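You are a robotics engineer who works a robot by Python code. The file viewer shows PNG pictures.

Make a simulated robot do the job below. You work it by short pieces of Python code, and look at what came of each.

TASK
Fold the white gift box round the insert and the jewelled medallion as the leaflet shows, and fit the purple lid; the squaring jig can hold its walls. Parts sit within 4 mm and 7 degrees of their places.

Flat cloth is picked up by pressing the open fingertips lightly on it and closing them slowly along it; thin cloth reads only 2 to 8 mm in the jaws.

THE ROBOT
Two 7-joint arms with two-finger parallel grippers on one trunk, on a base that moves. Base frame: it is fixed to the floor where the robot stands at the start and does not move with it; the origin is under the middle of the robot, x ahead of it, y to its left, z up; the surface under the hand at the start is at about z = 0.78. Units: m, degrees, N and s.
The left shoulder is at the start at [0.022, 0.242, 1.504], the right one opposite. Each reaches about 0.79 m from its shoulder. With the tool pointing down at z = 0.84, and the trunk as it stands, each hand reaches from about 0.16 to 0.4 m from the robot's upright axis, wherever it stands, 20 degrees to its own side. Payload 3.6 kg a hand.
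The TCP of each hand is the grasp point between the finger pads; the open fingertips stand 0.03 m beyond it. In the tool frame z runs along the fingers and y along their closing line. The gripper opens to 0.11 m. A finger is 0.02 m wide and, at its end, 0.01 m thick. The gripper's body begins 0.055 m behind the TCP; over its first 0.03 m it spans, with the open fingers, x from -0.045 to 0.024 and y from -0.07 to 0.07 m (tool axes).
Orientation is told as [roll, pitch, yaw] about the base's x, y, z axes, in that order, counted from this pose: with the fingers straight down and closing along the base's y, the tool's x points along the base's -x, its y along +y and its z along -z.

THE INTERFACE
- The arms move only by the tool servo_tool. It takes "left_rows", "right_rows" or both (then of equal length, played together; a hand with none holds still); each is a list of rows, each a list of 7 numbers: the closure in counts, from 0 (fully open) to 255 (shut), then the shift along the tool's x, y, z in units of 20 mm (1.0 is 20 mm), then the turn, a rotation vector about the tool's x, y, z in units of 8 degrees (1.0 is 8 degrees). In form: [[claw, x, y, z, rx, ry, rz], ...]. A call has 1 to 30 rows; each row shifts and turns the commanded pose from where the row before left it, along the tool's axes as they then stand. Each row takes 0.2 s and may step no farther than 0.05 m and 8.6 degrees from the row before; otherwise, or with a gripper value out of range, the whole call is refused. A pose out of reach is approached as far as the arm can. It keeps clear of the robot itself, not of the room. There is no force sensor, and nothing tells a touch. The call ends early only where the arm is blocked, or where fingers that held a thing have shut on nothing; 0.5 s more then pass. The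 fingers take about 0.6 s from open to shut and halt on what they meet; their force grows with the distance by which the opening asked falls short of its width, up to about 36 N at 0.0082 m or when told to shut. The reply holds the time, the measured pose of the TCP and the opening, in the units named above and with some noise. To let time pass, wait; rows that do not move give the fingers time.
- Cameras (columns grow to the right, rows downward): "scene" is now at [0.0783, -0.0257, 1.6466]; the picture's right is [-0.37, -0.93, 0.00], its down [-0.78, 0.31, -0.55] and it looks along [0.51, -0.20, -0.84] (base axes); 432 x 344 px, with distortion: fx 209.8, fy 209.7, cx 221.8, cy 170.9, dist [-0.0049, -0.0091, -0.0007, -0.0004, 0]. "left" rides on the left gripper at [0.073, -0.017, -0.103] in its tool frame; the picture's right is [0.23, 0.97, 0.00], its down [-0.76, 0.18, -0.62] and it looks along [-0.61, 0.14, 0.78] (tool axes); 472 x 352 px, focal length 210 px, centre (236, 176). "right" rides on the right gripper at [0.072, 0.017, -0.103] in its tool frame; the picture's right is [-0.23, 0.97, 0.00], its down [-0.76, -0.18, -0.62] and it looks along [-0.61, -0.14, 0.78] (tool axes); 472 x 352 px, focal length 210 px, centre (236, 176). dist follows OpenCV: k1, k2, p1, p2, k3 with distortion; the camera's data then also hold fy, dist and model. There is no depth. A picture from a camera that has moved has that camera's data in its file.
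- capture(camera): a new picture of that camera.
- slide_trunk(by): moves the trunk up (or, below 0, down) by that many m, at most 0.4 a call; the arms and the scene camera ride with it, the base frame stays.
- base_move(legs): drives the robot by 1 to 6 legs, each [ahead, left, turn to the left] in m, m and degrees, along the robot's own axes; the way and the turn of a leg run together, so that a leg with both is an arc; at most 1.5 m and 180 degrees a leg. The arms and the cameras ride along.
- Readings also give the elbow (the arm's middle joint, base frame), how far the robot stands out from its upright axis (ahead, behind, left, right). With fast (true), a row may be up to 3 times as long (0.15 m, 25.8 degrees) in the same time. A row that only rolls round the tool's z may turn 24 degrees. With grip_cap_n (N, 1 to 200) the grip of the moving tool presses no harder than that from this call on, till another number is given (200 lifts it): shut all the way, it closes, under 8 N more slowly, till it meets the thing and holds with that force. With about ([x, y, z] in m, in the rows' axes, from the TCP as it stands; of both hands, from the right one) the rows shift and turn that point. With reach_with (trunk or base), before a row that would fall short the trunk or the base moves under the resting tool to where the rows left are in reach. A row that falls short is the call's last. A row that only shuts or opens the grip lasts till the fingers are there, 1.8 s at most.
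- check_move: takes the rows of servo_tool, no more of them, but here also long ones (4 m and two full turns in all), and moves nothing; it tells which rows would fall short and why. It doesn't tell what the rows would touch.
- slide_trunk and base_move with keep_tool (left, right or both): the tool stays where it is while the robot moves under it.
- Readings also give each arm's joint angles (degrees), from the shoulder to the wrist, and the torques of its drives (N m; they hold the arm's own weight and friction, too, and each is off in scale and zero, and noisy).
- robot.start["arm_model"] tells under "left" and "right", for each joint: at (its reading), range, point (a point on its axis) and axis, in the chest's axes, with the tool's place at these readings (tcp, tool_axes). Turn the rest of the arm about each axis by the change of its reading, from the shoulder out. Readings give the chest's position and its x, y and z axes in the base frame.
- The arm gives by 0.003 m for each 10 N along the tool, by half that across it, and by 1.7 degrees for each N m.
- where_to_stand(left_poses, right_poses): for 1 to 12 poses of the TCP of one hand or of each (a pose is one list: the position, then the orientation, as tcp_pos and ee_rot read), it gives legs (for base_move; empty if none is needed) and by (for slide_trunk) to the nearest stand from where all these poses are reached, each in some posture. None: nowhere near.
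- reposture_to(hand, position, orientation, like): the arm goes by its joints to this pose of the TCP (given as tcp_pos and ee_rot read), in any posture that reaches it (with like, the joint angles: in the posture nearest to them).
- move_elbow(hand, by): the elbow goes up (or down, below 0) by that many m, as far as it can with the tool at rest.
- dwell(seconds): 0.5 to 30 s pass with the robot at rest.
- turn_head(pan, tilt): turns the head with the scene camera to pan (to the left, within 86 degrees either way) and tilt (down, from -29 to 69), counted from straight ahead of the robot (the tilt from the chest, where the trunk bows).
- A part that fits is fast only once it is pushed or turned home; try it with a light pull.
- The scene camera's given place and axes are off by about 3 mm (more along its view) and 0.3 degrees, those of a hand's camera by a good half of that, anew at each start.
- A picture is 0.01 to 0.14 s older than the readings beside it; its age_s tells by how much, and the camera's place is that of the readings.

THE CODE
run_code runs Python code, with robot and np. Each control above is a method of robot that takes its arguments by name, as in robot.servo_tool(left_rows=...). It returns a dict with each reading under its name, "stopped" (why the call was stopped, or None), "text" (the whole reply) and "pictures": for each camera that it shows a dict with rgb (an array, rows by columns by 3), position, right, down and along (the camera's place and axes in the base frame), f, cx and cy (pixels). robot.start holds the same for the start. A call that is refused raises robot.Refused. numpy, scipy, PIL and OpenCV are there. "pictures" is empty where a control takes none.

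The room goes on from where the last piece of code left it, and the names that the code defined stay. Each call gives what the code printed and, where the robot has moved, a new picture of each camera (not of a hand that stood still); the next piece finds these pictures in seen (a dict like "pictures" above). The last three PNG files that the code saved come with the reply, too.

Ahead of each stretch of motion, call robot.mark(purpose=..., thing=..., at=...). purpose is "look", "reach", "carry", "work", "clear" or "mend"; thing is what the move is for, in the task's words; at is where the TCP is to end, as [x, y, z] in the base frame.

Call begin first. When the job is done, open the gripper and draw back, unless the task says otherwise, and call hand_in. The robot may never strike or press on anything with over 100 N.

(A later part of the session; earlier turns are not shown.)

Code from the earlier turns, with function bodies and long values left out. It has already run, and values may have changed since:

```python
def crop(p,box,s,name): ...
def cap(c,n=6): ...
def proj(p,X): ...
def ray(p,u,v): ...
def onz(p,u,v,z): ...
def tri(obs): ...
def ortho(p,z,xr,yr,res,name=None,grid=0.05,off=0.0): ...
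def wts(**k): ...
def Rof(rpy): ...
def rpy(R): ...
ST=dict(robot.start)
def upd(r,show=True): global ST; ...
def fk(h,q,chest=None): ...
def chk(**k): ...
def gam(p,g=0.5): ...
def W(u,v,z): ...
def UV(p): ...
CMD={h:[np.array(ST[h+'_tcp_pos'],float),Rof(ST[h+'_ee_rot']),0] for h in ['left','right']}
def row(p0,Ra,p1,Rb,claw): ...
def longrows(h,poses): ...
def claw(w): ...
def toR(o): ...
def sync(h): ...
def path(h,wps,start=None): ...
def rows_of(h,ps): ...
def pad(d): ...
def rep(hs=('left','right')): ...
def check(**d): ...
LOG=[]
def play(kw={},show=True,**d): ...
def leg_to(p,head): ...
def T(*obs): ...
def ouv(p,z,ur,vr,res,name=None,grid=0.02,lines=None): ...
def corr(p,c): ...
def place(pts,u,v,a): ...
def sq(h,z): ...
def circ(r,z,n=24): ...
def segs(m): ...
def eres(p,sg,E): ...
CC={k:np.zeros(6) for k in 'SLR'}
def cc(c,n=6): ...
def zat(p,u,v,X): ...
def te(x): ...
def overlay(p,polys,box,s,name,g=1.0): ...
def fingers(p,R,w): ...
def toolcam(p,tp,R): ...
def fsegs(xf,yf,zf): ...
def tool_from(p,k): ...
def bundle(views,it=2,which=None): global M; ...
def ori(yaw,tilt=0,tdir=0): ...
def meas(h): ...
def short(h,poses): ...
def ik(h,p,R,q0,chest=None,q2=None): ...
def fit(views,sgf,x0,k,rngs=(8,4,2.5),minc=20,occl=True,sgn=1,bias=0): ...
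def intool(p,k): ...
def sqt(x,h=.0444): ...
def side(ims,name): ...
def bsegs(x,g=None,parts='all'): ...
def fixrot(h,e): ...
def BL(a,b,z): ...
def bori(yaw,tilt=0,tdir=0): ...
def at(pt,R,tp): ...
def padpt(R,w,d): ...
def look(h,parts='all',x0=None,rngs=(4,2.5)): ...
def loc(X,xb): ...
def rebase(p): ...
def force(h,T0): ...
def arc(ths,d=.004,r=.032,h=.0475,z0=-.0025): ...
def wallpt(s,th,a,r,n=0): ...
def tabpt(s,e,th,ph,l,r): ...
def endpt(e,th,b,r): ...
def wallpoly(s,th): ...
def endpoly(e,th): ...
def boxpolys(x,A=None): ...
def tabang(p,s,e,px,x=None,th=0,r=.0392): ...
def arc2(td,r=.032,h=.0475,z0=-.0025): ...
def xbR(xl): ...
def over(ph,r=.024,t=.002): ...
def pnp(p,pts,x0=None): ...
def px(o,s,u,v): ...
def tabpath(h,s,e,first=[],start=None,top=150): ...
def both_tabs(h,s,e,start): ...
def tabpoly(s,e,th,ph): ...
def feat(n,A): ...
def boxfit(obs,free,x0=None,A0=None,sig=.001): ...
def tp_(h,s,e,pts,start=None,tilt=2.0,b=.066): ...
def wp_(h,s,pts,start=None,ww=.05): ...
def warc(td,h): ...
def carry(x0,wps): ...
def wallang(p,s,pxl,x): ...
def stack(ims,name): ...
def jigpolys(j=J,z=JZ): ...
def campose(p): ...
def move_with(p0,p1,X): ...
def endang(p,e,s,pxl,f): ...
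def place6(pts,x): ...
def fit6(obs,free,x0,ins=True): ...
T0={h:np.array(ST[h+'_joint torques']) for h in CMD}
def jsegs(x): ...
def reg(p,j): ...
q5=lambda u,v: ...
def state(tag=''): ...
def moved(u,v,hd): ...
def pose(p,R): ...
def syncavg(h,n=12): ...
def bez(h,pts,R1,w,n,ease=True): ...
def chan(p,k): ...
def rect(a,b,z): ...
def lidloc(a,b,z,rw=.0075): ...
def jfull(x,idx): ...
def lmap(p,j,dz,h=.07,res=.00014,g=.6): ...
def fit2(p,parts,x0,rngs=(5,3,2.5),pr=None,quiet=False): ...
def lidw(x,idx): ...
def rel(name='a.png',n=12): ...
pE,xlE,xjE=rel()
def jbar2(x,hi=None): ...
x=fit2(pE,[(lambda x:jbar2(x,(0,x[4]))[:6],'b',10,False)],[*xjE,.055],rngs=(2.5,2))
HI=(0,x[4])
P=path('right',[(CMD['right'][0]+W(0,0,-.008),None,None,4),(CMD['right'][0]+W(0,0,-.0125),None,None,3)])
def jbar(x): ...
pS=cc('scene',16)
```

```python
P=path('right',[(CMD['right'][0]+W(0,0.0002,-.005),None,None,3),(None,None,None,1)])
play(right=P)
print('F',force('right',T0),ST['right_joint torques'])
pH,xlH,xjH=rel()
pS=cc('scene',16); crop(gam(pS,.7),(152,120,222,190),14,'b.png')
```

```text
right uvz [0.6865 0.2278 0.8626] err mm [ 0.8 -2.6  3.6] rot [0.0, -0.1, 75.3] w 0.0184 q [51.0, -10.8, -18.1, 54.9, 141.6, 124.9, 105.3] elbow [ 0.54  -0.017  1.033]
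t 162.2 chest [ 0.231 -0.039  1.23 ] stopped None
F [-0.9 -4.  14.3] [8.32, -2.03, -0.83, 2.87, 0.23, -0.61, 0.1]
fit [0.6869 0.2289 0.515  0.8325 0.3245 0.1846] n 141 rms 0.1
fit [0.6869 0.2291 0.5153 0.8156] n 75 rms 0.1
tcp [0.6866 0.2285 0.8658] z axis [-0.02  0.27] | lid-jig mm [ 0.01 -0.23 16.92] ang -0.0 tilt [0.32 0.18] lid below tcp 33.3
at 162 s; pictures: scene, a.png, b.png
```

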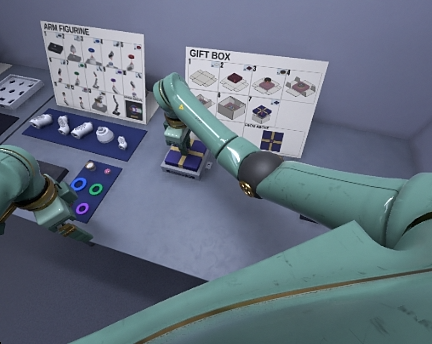

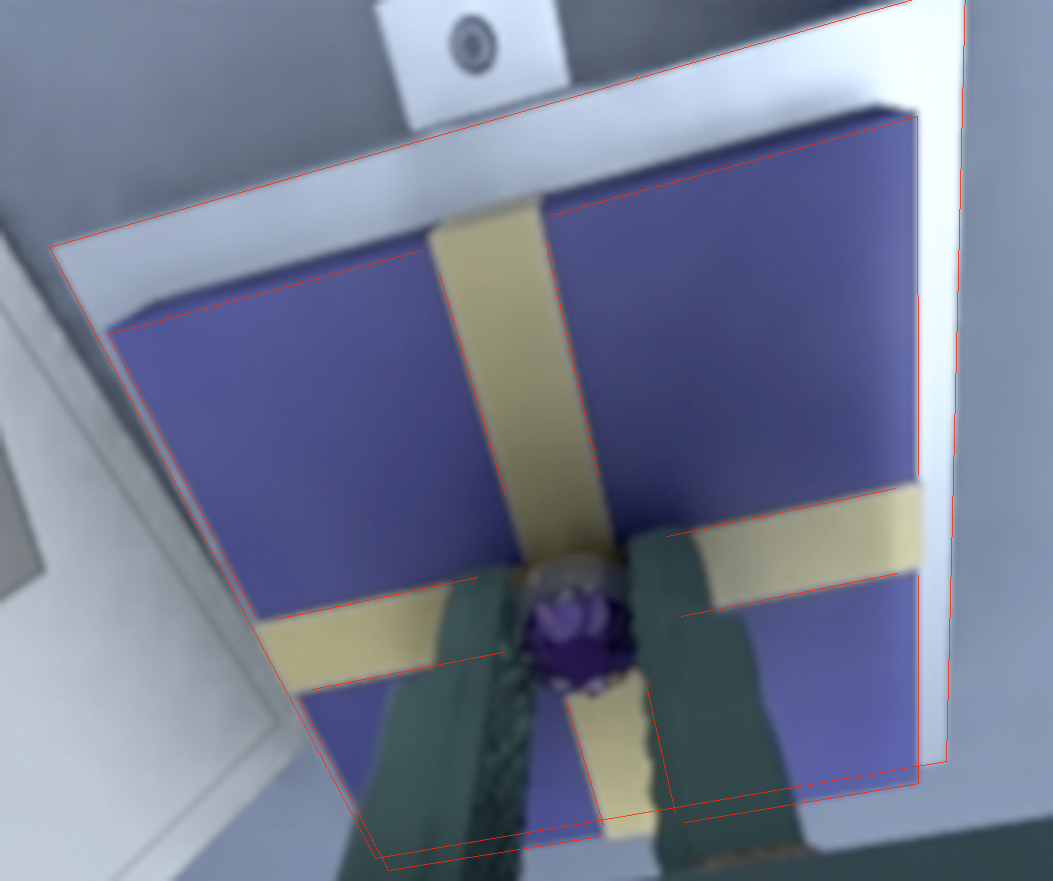

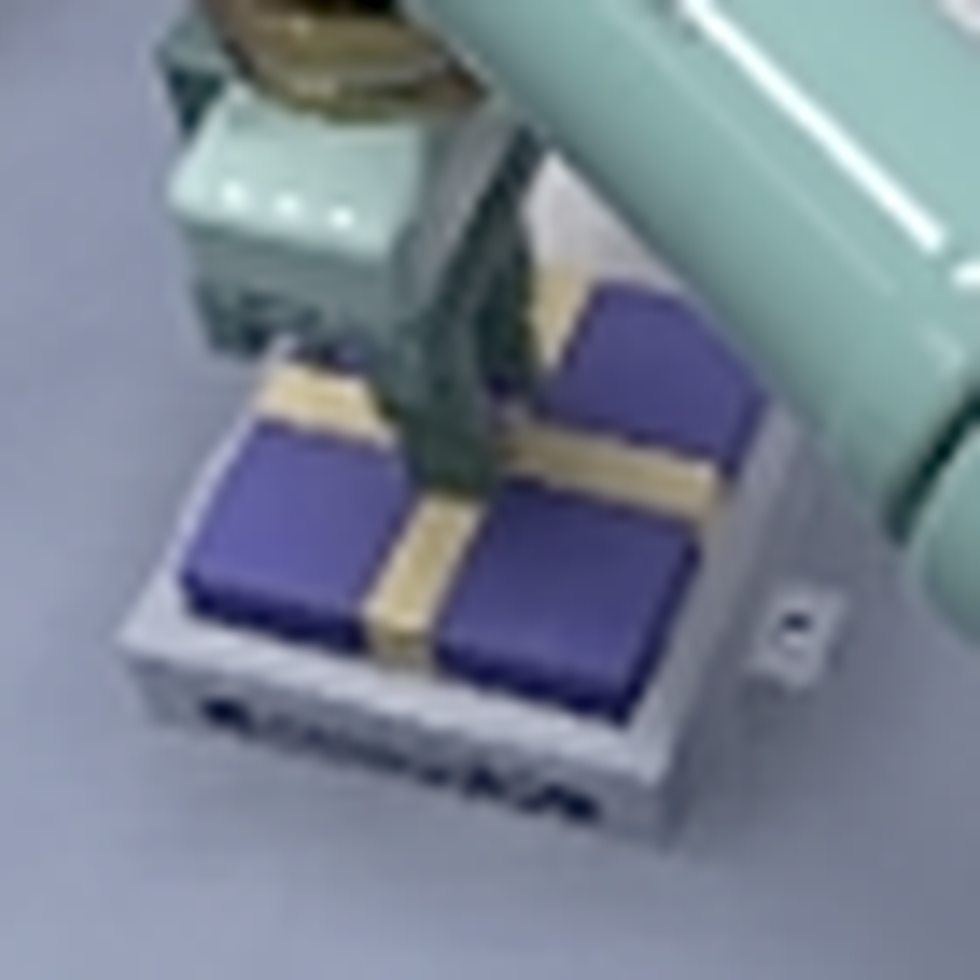

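```python
zp=CMD['right'][0].copy()
robot.mark(purpose='work',thing='purple lid',at=[float(x) for x in zp+W(0,0,.011)])
P=path('right',[(zp+W(0,0,.0065),None,None,2),(zp+W(0,0,.011),None,None,3)])
play(right=P)
print('F',force('right',T0),ST['right_joint torques'])
pI,xlI,xjI=rel()
pS=cc('scene',16); crop(gam(pS,.7),(152,120,222,190),14,'b.png')
for r,c in LOG[-22:]:
    print(r['time'],UV(np.array(r['right_tcp_pos'])).round(4),round(1000*(r['right_tcp_pos'][2]-c['right'][0][2]),1),r['right_joint torques'][:4])
```

```text
right uvz [0.6874 0.2277 0.8669] err mm [ 1.7 -2.7 -3.1] rot [0.0, -0.1, 75.3] w 0.0184 q [50.9, -10.5, -18.5, 56.4, 141.0, 126.6, 104.6] elbow [ 0.539 -0.018  1.028]
t 163.7 chest [ 0.232 -0.039  1.229] stopped None
F [ 0.3 -0.1  0.9] [14.62, -3.29, -0.07, 5.62, 0.02, -0.23, 0.13]
fit [ 0.6879  0.227   0.4782  0.8366 -0.046  -0.0487] n 136 rms 0.38
fit [0.6877 0.2272 0.4552 0.8156] n 72 rms 0.14
tcp [0.6876 0.2269 0.8695] z axis [-0.07  0.04] | lid-jig mm [ 0.14 -0.16 20.92] ang 0.02 tilt [-0.05 -0.05] lid below tcp 33.0
116.4 [0.6799 0.1632 0.8623] -0.7 [11.89, -2.94, -0.06, 6.23]
118.3 [0.6871 0.1639 0.849 ] 3.0 [9.54, -2.48, -0.39, 4.32]
119.5 [0.6881 0.1635 0.8429] 2.9 [8.41, -2.17, -0.41, 2.21]
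121.3 [0.6873 0.1587 0.9064] -1.6 [13.99, -2.1, 1.83, 5.2]
123.9 [0.6919 0.2261 0.8739] -0.1 [13.01, -4.47, -0.23, 5.92]
125.6 [0.6857 0.2259 0.8594] 0.4 [11.55, -4.53, -0.05, 4.34]
131.8 [0.6862 0.2277 0.8491] 3.1 [9.11, -4.23, -0.55, 2.72]
133.7 [0.6851 0.2277 0.8314] 5.9 [6.76, -4.47, -1.19, 2.3]
135.1 [0.685  0.2211 0.8919] -3.1 [13.62, -3.97, 0.57, 6.14]
137.1 [0.6864 0.2248 0.832 ] -1.0 [12.51, -5.17, -0.16, 5.27]
138.2 [0.6862 0.2323 0.8326] -0.4 [11.58, -5.19, -1.27, 5.46]
139.2 [0.6868 0.2294 0.8324] -0.4 [12.16, -3.95, -0.28, 4.9]
140.9 [0.6828 0.2109 0.8947] -0.3 [13.78, -3.3, 0.54, 5.55]
147.7 [ 0.8995 -0.364   0.8911] -1.9 [7.13, 13.45, 0.5, 5.96]
149.5 [ 0.9026 -0.3619  0.832 ] -3.0 [7.96, 13.48, -0.72, 6.08]
151.5 [ 0.9027 -0.3608  0.8286] -3.4 [8.33, 12.58, -0.73, 5.81]
157.2 [0.687  0.2273 0.8949] -1.1 [14.29, -2.9, 0.37, 6.03]
158.3 [0.6863 0.2297 0.8836] -2.9 [15.12, -3.05, 0.48, 5.89]
159.5 [0.6864 0.2289 0.8745] -2.0 [14.56, -2.8, -0.04, 5.58]
161.3 [0.6865 0.2275 0.8627] -1.3 [12.44, -3.23, -0.16, 4.48]
162.2 [0.6865 0.2278 0.8626] 3.6 [8.32, -2.03, -0.83, 2.87]
163.7 [0.6874 0.2277 0.8669] -3.1 [14.62, -3.29, -0.07, 5.62]
at 164 s; pictures: scene, right, a.png, b.png
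```

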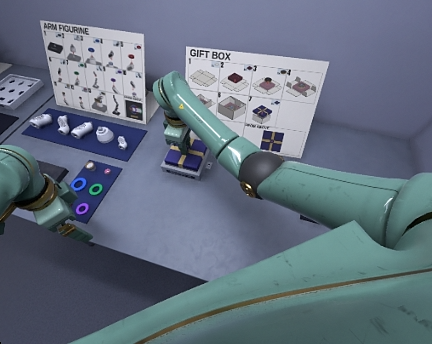

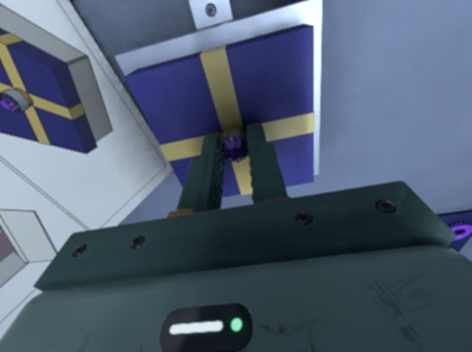

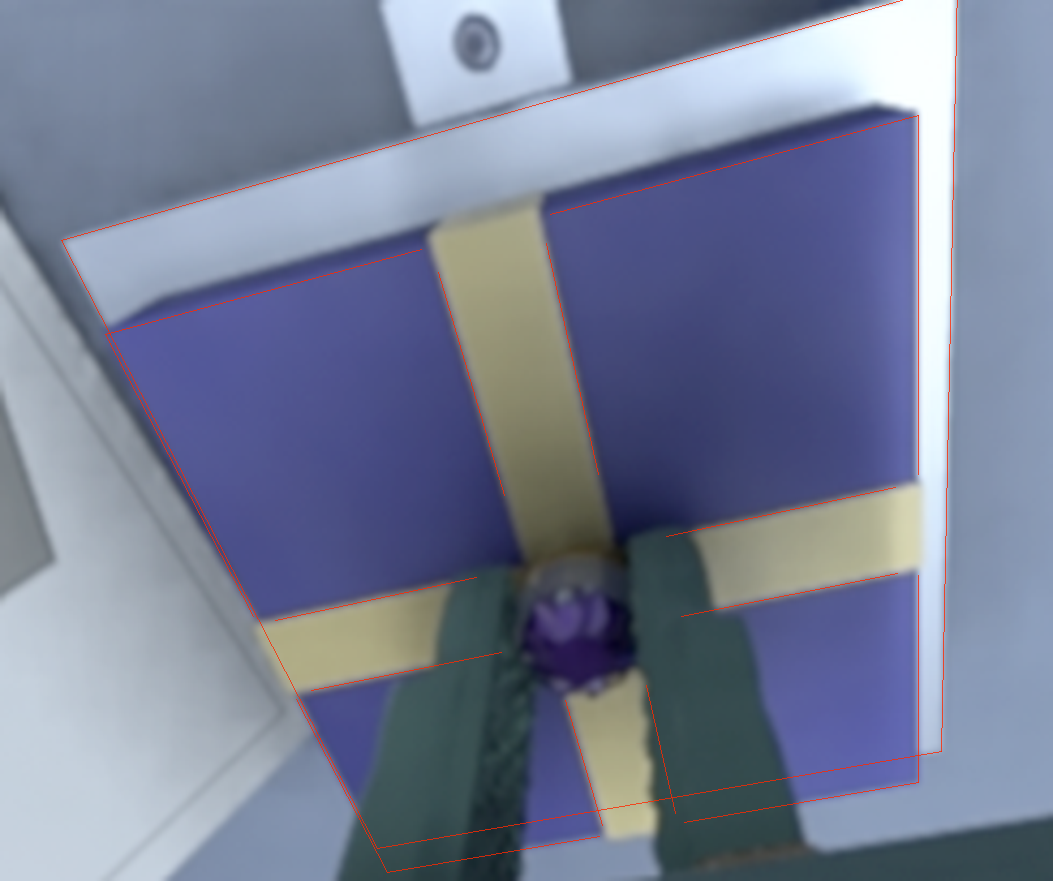

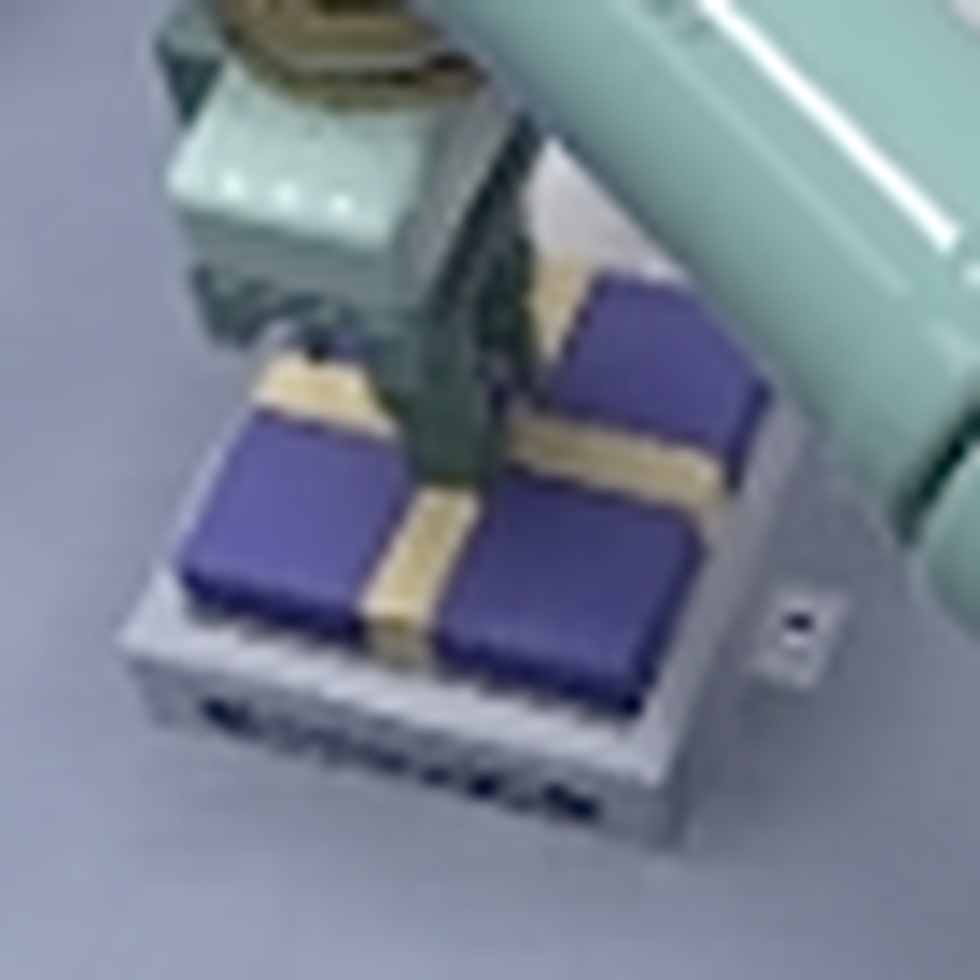

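```python
robot.mark(purpose='work',thing='purple lid',at=[float(x) for x in zp+W(0,0,.035)])
P=path('right',[(zp+W(0,0,.014),None,None,1),(zp+W(0,0,.032),None,None,4),(zp+W(0,0,.035),None,None,1)])
play(right=P)
print('F',force('right',T0),ST['right_joint torques'])
jbar_low=jbar
def jbar(x): return jbar_low(x)[:4]
pJ,xlJ,xjJ=rel()
pS=cc('scene',16); crop(gam(pS,.7),(152,120,222,190),14,'b.png')
```

```text
right uvz [0.6855 0.2284 0.8928] err mm [-0.2 -2.  -1.2] rot [0.0, -0.1, 75.3] w 0.0184 q [52.1, -9.4, -20.6, 59.8, 139.4, 133.4, 101.8] elbow [ 0.544 -0.023  1.031]
t 165.4 chest [ 0.232 -0.039  1.229] stopped None
F [ 0.3 -0.3  1.4] [14.51, -3.44, 0.53, 5.44, 0.02, -0.24, 0.21]
fit [ 0.6874  0.2286  0.4733  0.8611 -0.0105  0.1159] n 142 rms 0.09
fit [0.6876 0.2288 0.4391 0.8157] n 43 rms 0.08
tcp [0.6871 0.2285 0.894 ] z axis [0.08 0.15] | lid-jig mm [-0.2  -0.18 45.39] ang 0.03 tilt [-0.01  0.12] lid below tcp 33.0
at 165 s; pictures: scene, right, a.png, b.png
```

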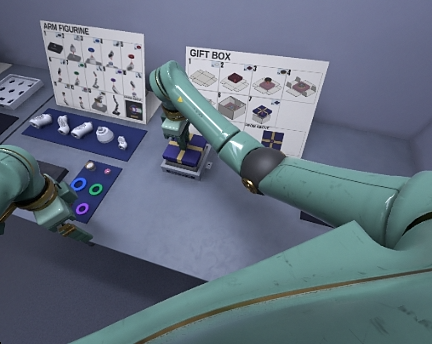

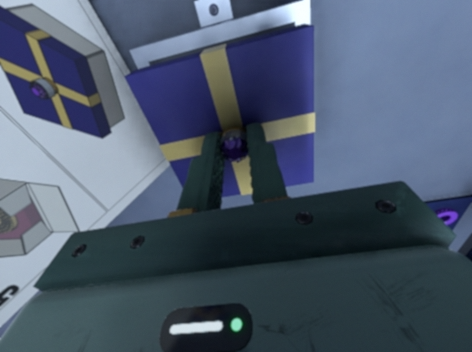

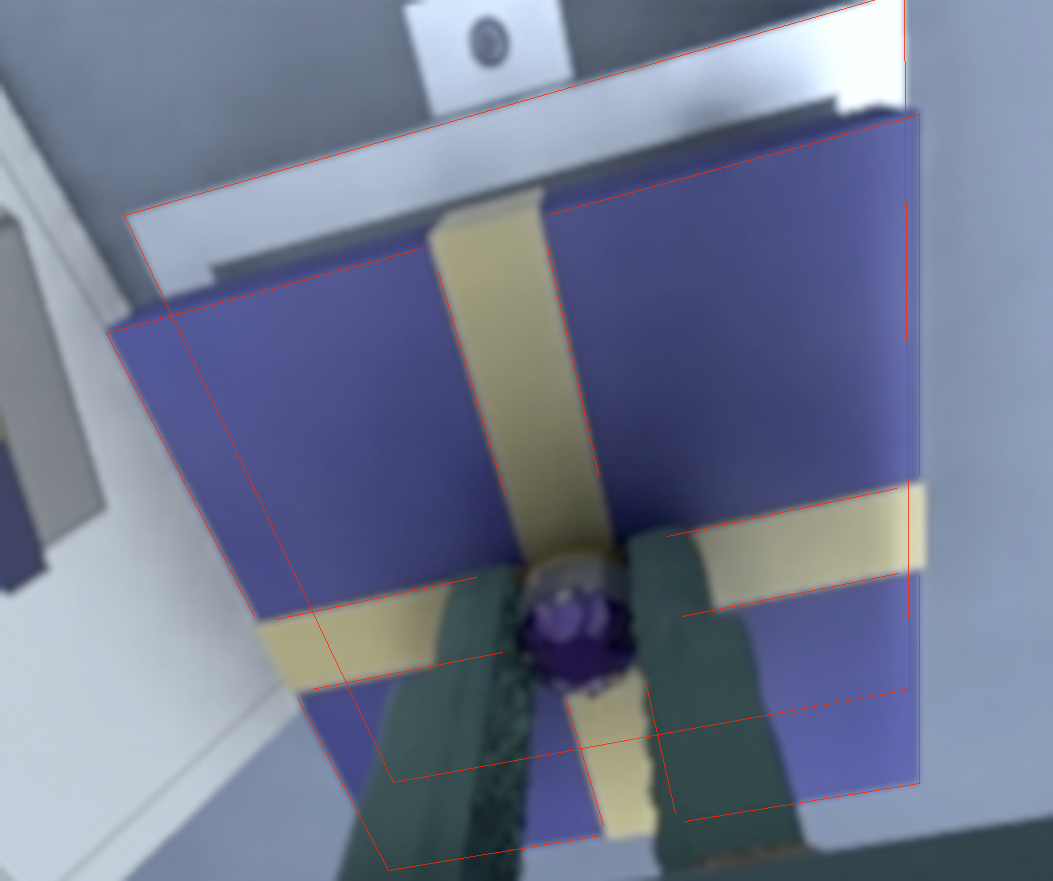

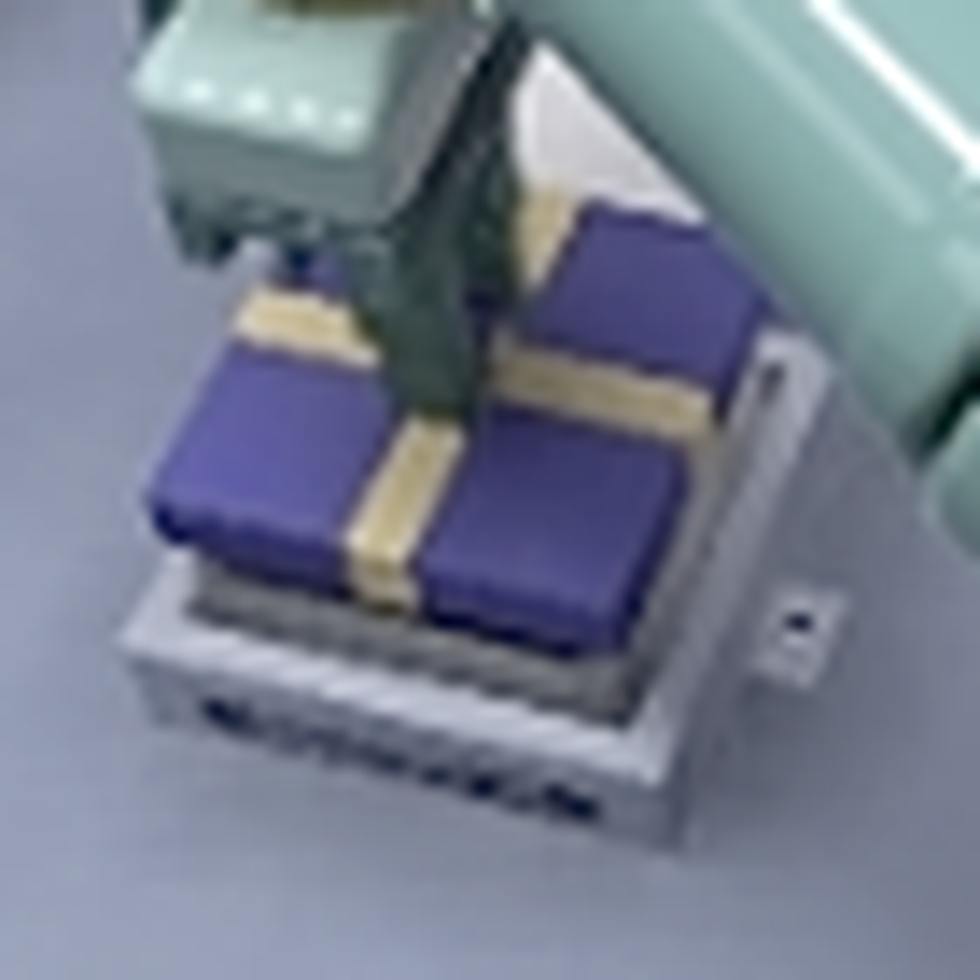

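```python
robot.mark(purpose='work',thing='purple lid',at=[float(x) for x in zp+W(0,0,.005)])
P=path('right',[(zp+W(0,-.0002,.027),None,None,2),(zp+W(0,-.0002,.0175),None,None,4)])
play(right=P)
F=force('right',T0); print('F',F)
jbar=jbar_low
pK,xlK,xjK=rel('c.png')
if F[2]<5 and xlK[3]-xjK[3]<.0300 and np.abs(xlK[4:6]).max()<1:
    P=path('right',[(zp+W(0,0,.007),None,None,3),(zp+W(0,0,-.005),None,None,5),(None,None,None,2)])
    play(right=P)
    print('F',force('right',T0),ST['right_joint torques'])
    pM,xlM,xjM=rel()
pS=cc('scene',16); crop(gam(pS,.7),(152,120,222,190),14,'b.png')
```

```text
right uvz [0.6864 0.2281 0.8739] err mm [ 0.7 -2.1 -2.6] rot [0.1, -0.1, 75.3] w 0.0184 q [51.3, -9.8, -19.9, 57.4, 141.7, 128.4, 104.4] elbow [ 0.543 -0.022  1.034]
t 166.8 chest [ 0.232 -0.039  1.229] stopped None
F [0.2 0.5 0.4]
fit [0.6879 0.2286 0.4388 0.8421 0.1528 0.0348] n 144 rms 0.15
fit [0.6878 0.2286 0.5105 0.8142] n 72 rms 0.1
tcp [0.6875 0.2283 0.8753] z axis [-0.01  0.22] | lid-jig mm [ 0.09 -0.01 27.97] ang -0.07 tilt [0.15 0.03] lid below tcp 33.1
right uvz [0.686  0.2296 0.8635] err mm [ 0.3 -0.8  9.5] rot [-0.2, -0.3, 75.3] w 0.0184 q [51.0, -11.0, -17.8, 54.7, 141.6, 124.2, 105.5] elbow [ 0.536 -0.018  1.032]
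t 168.9 chest [ 0.229 -0.04   1.23 ] stopped None
F [-2.8 -5.3 24.6] [4.43, -0.5, -1.0, -0.03, 0.06, -0.94, 0.11]
fit [0.6867 0.2302 0.5805 0.8314 0.1957 0.2451] n 144 rms 0.09
fit [0.6868 0.2296 0.574  0.8147] n 71 rms 0.09
tcp [0.6863 0.2298 0.8647] z axis [0.14 0.3 ] | lid-jig mm [-0.13  0.63 16.71] ang 0.01 tilt [0.2  0.25] lid below tcp 33.3
at 169 s; pictures: scene, right, c.png, a.png, b.png
```

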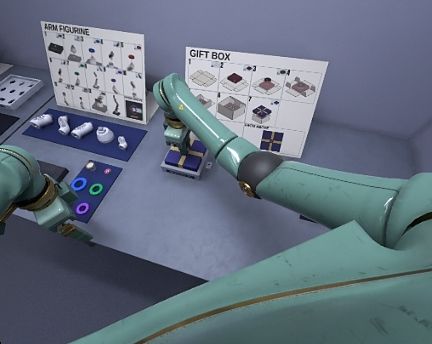

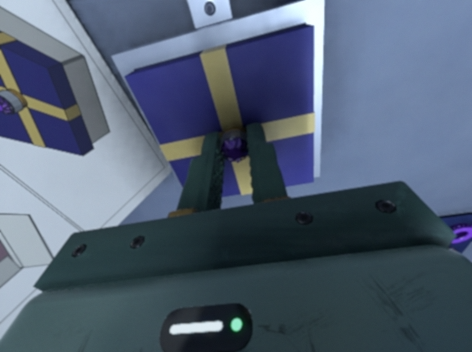

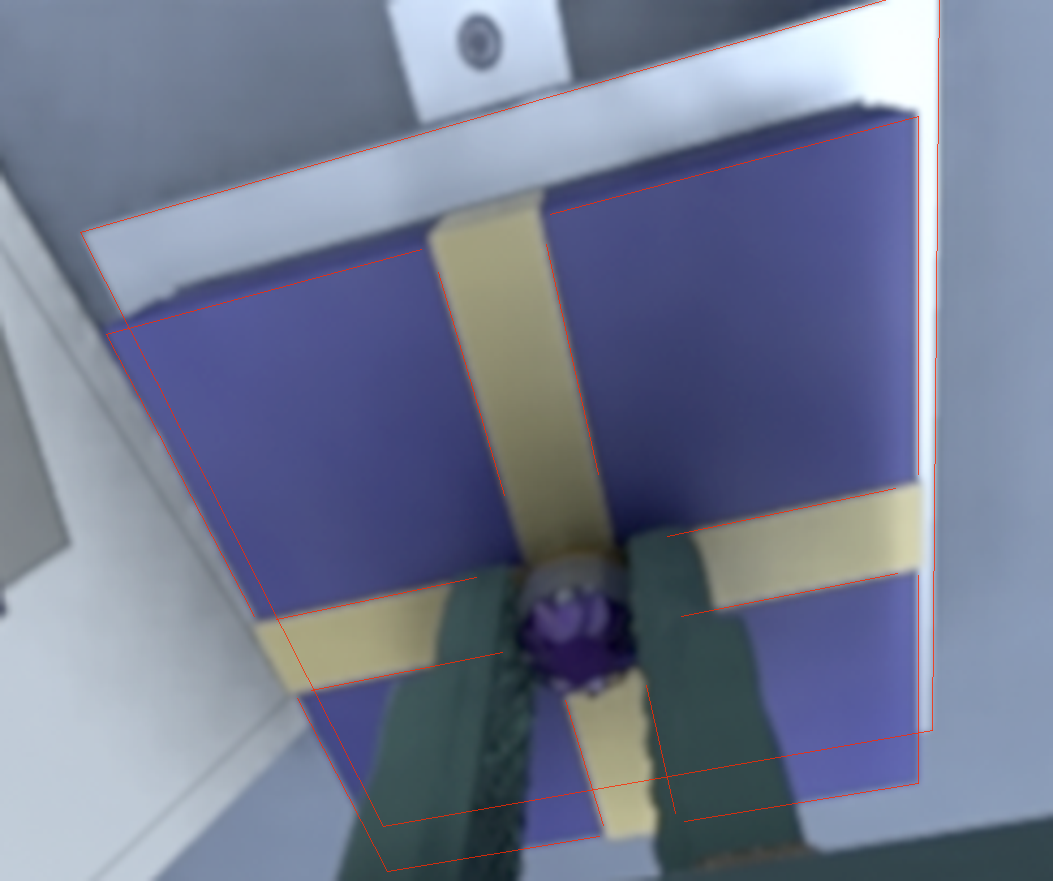

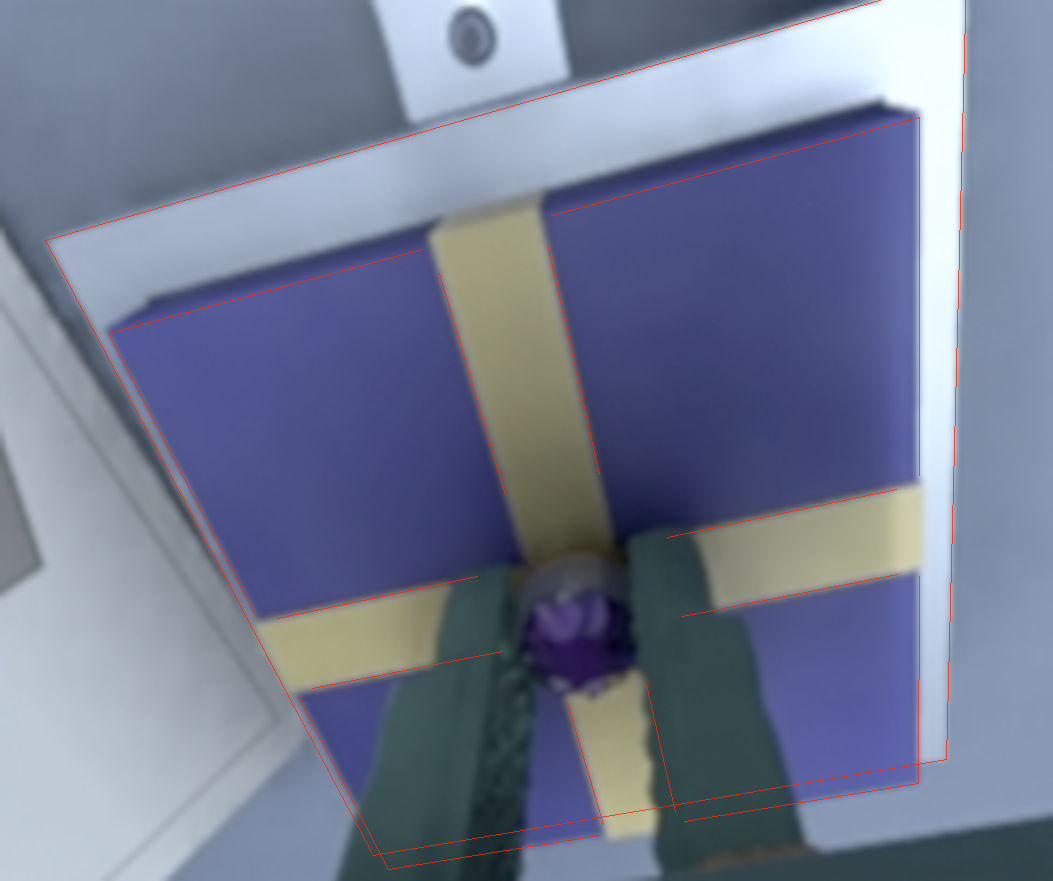

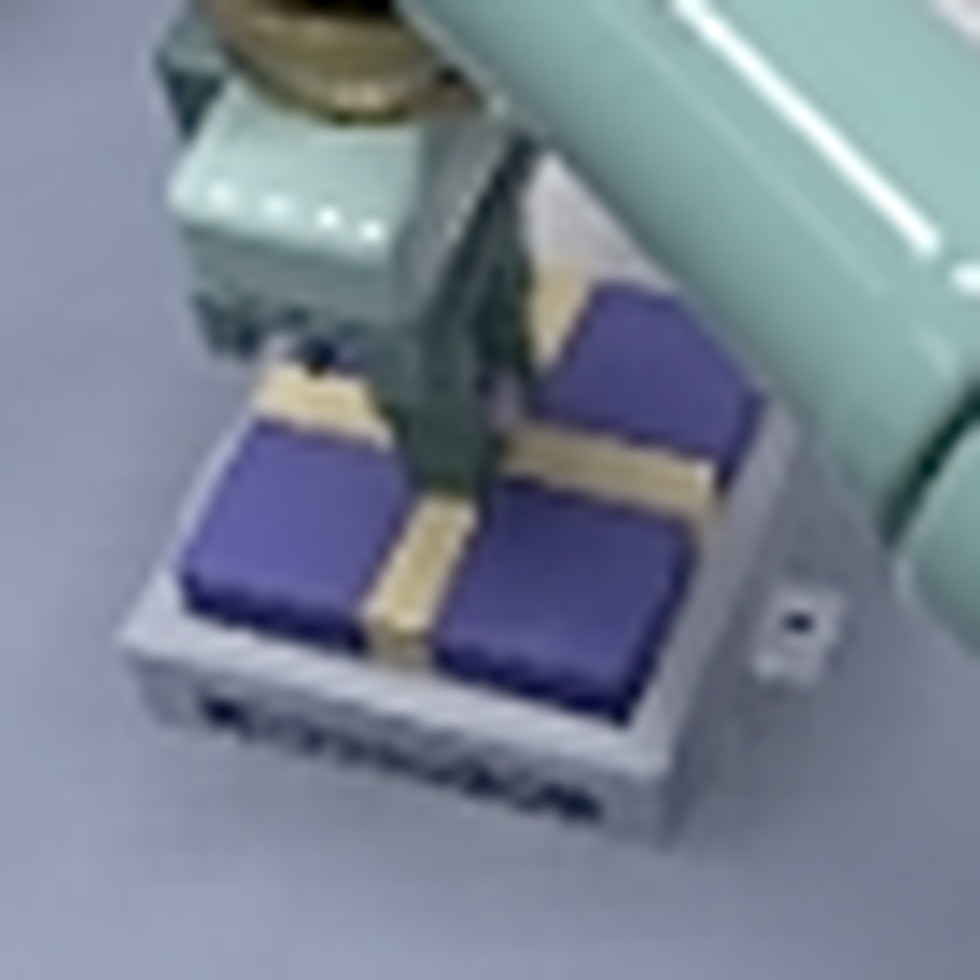

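```python
end=W(.56,.08,.93)
robot.mark(purpose='clear',thing='purple lid',at=[float(x) for x in end])
P=path('right',[(zp+W(0,0,.0055),None,None,2),(None,None,.040,2),(None,None,.045,1),(zp+W(0,0,.014),None,.055,1),(zp+W(-.002,-.003,.034),None,.07,1),(zp+W(-.010,-.014,.050),None,.085,1)])
play(right=P)
raw=cap('right',12); p=corr(raw,CC['R'])
xl_=fit2(p,[(lambda x:lidw(x,list(range(8,16))),'g',6,True),(lambda x:lidw(x,[0,1,2,3,4,5]),'g',6,True)],[.687,.229,.5,.832,0,0],pr=lambda x:x[4:6]*.5)
xj_=fit2(p,[(jbar,'b',10,True)],[.687,.229,.55,.815])
print((1000*(xl_[[0,1,3]]-xj_[[0,1,3]])).round(2),xl_[2]-xj_[2])
crop(gam(p,.7),(110,0,370,220),4,'a.png')
```

```text
right uvz [0.6757 0.2141 0.9063] err mm [ 0.  -2.3 -2.7] rot [0.0, 0.0, 75.2] w 0.0853 q [50.5, -4.9, -26.2, 68.6, 139.9, 142.5, 99.9] elbow [ 0.555 -0.042  1.021]
t 171.4 chest [ 0.231 -0.039  1.229] stopped None
fit [0.6877 0.2299 0.569  0.8304 0.4213 0.337 ] n 191 rms 0.15
fit [0.6864 0.2285 0.5832 0.8149] n 58 rms 0.1
[ 1.37  1.42 15.43] -0.014143407749076853
at 171 s; pictures: scene, right, a.png
```

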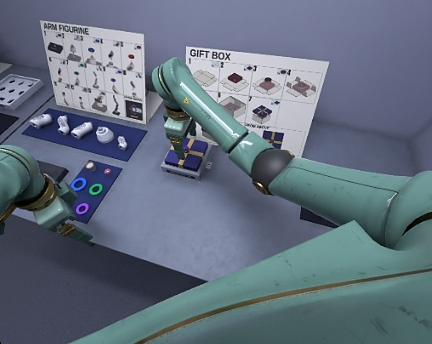

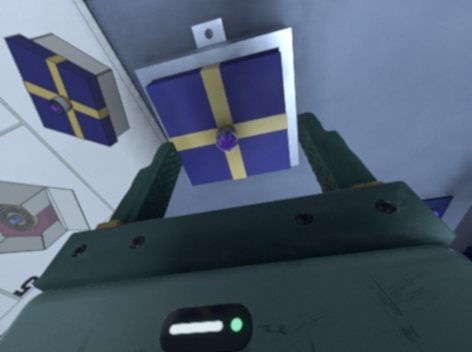

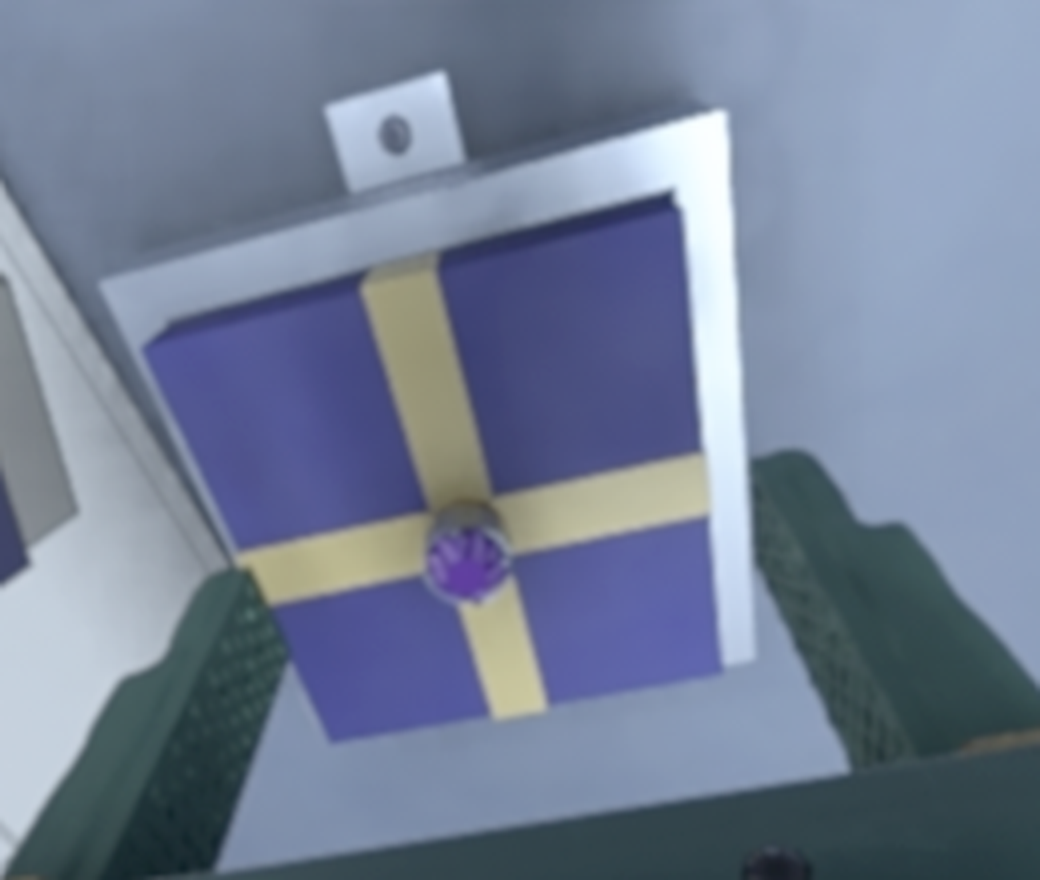

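```python
end=W(.60,.06,.92)
P=bez('right',[W(.66,.18,.92),end],ori(90,15,-130),.11,7)
if check(right=P):
    robot.mark(purpose='clear',thing='white gift box',at=[float(x) for x in end])
    play(right=P)
pS=cc('scene',16); crop(pS,(0,0,432,344),2.5,'a.png'); crop(gam(pS,.8),(150,110,300,190),7,'b.png')
crop(gam(cc('right',8),.8),(100,60,340,240),4,'c.png')
```

```text
right uvz [0.6006 0.0585 0.9192] err mm [ 0.6 -1.5 -0.8] rot [-9.8, -11.5, 75.6] w 0.1082 q [21.5, 18.2, -29.6, 127.6, 134.4, 155.2, 103.1] elbow [ 0.53  -0.22   0.944]
t 173.2 chest [ 0.231 -0.039  1.229] stopped None
at 173 s; pictures: scene, right, a.png, b.png, c.png
```

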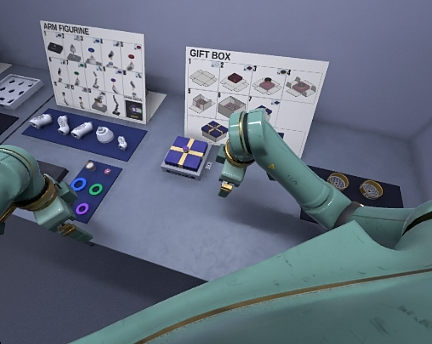

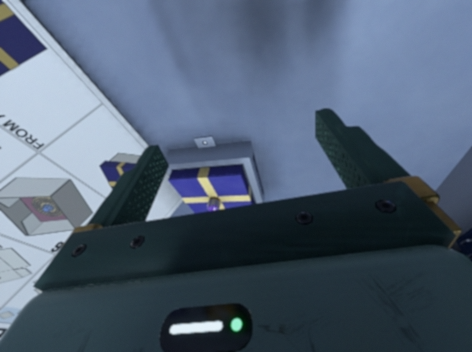

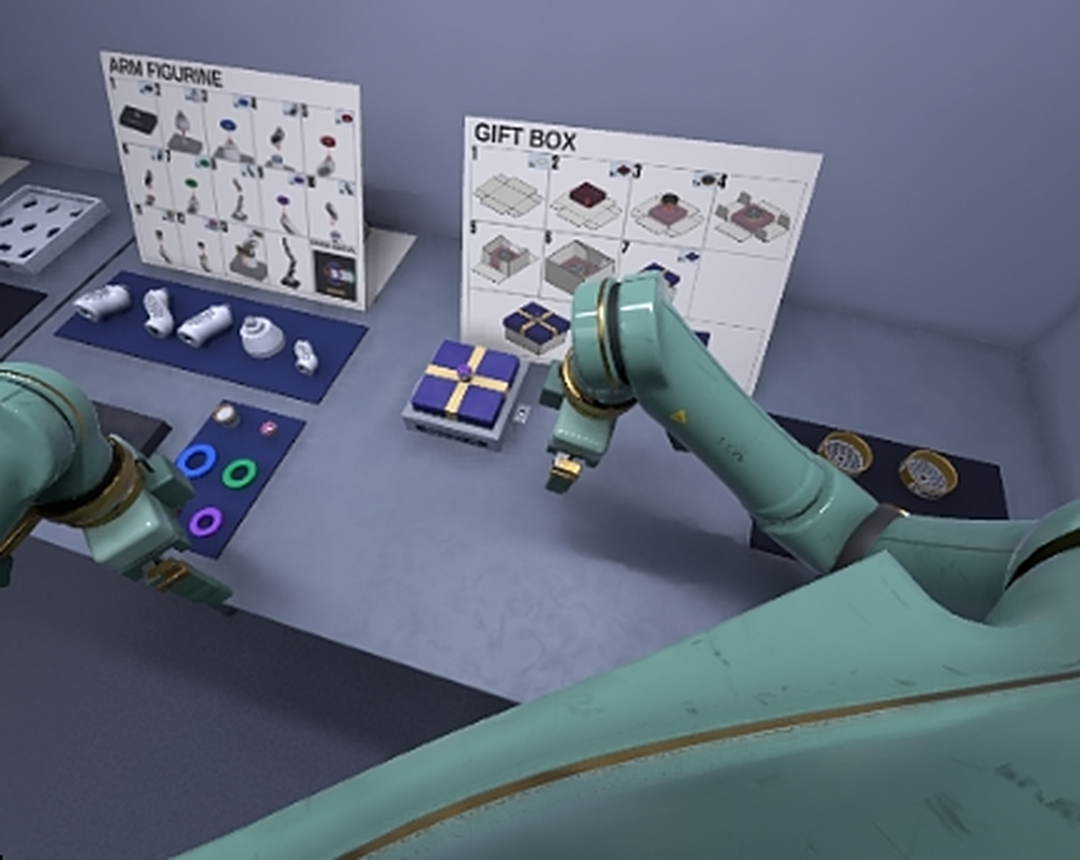

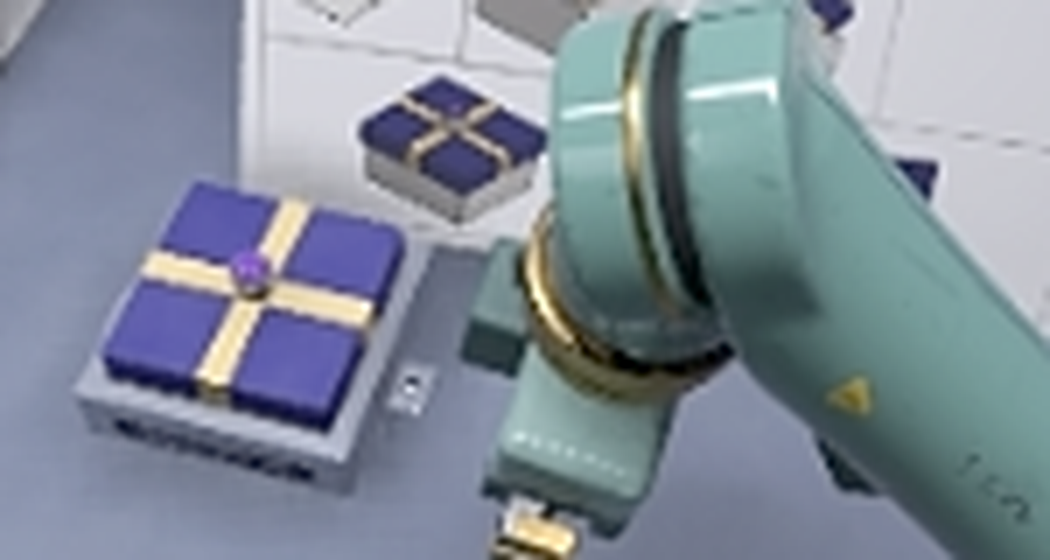

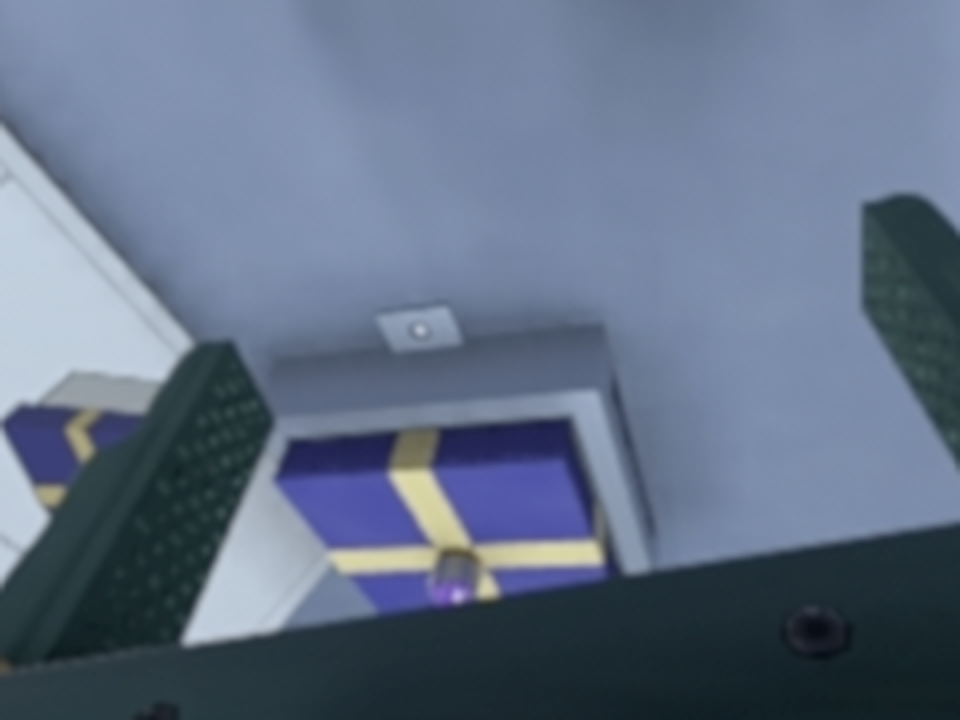

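Request:
hand_in()

```text
Handed in.
```

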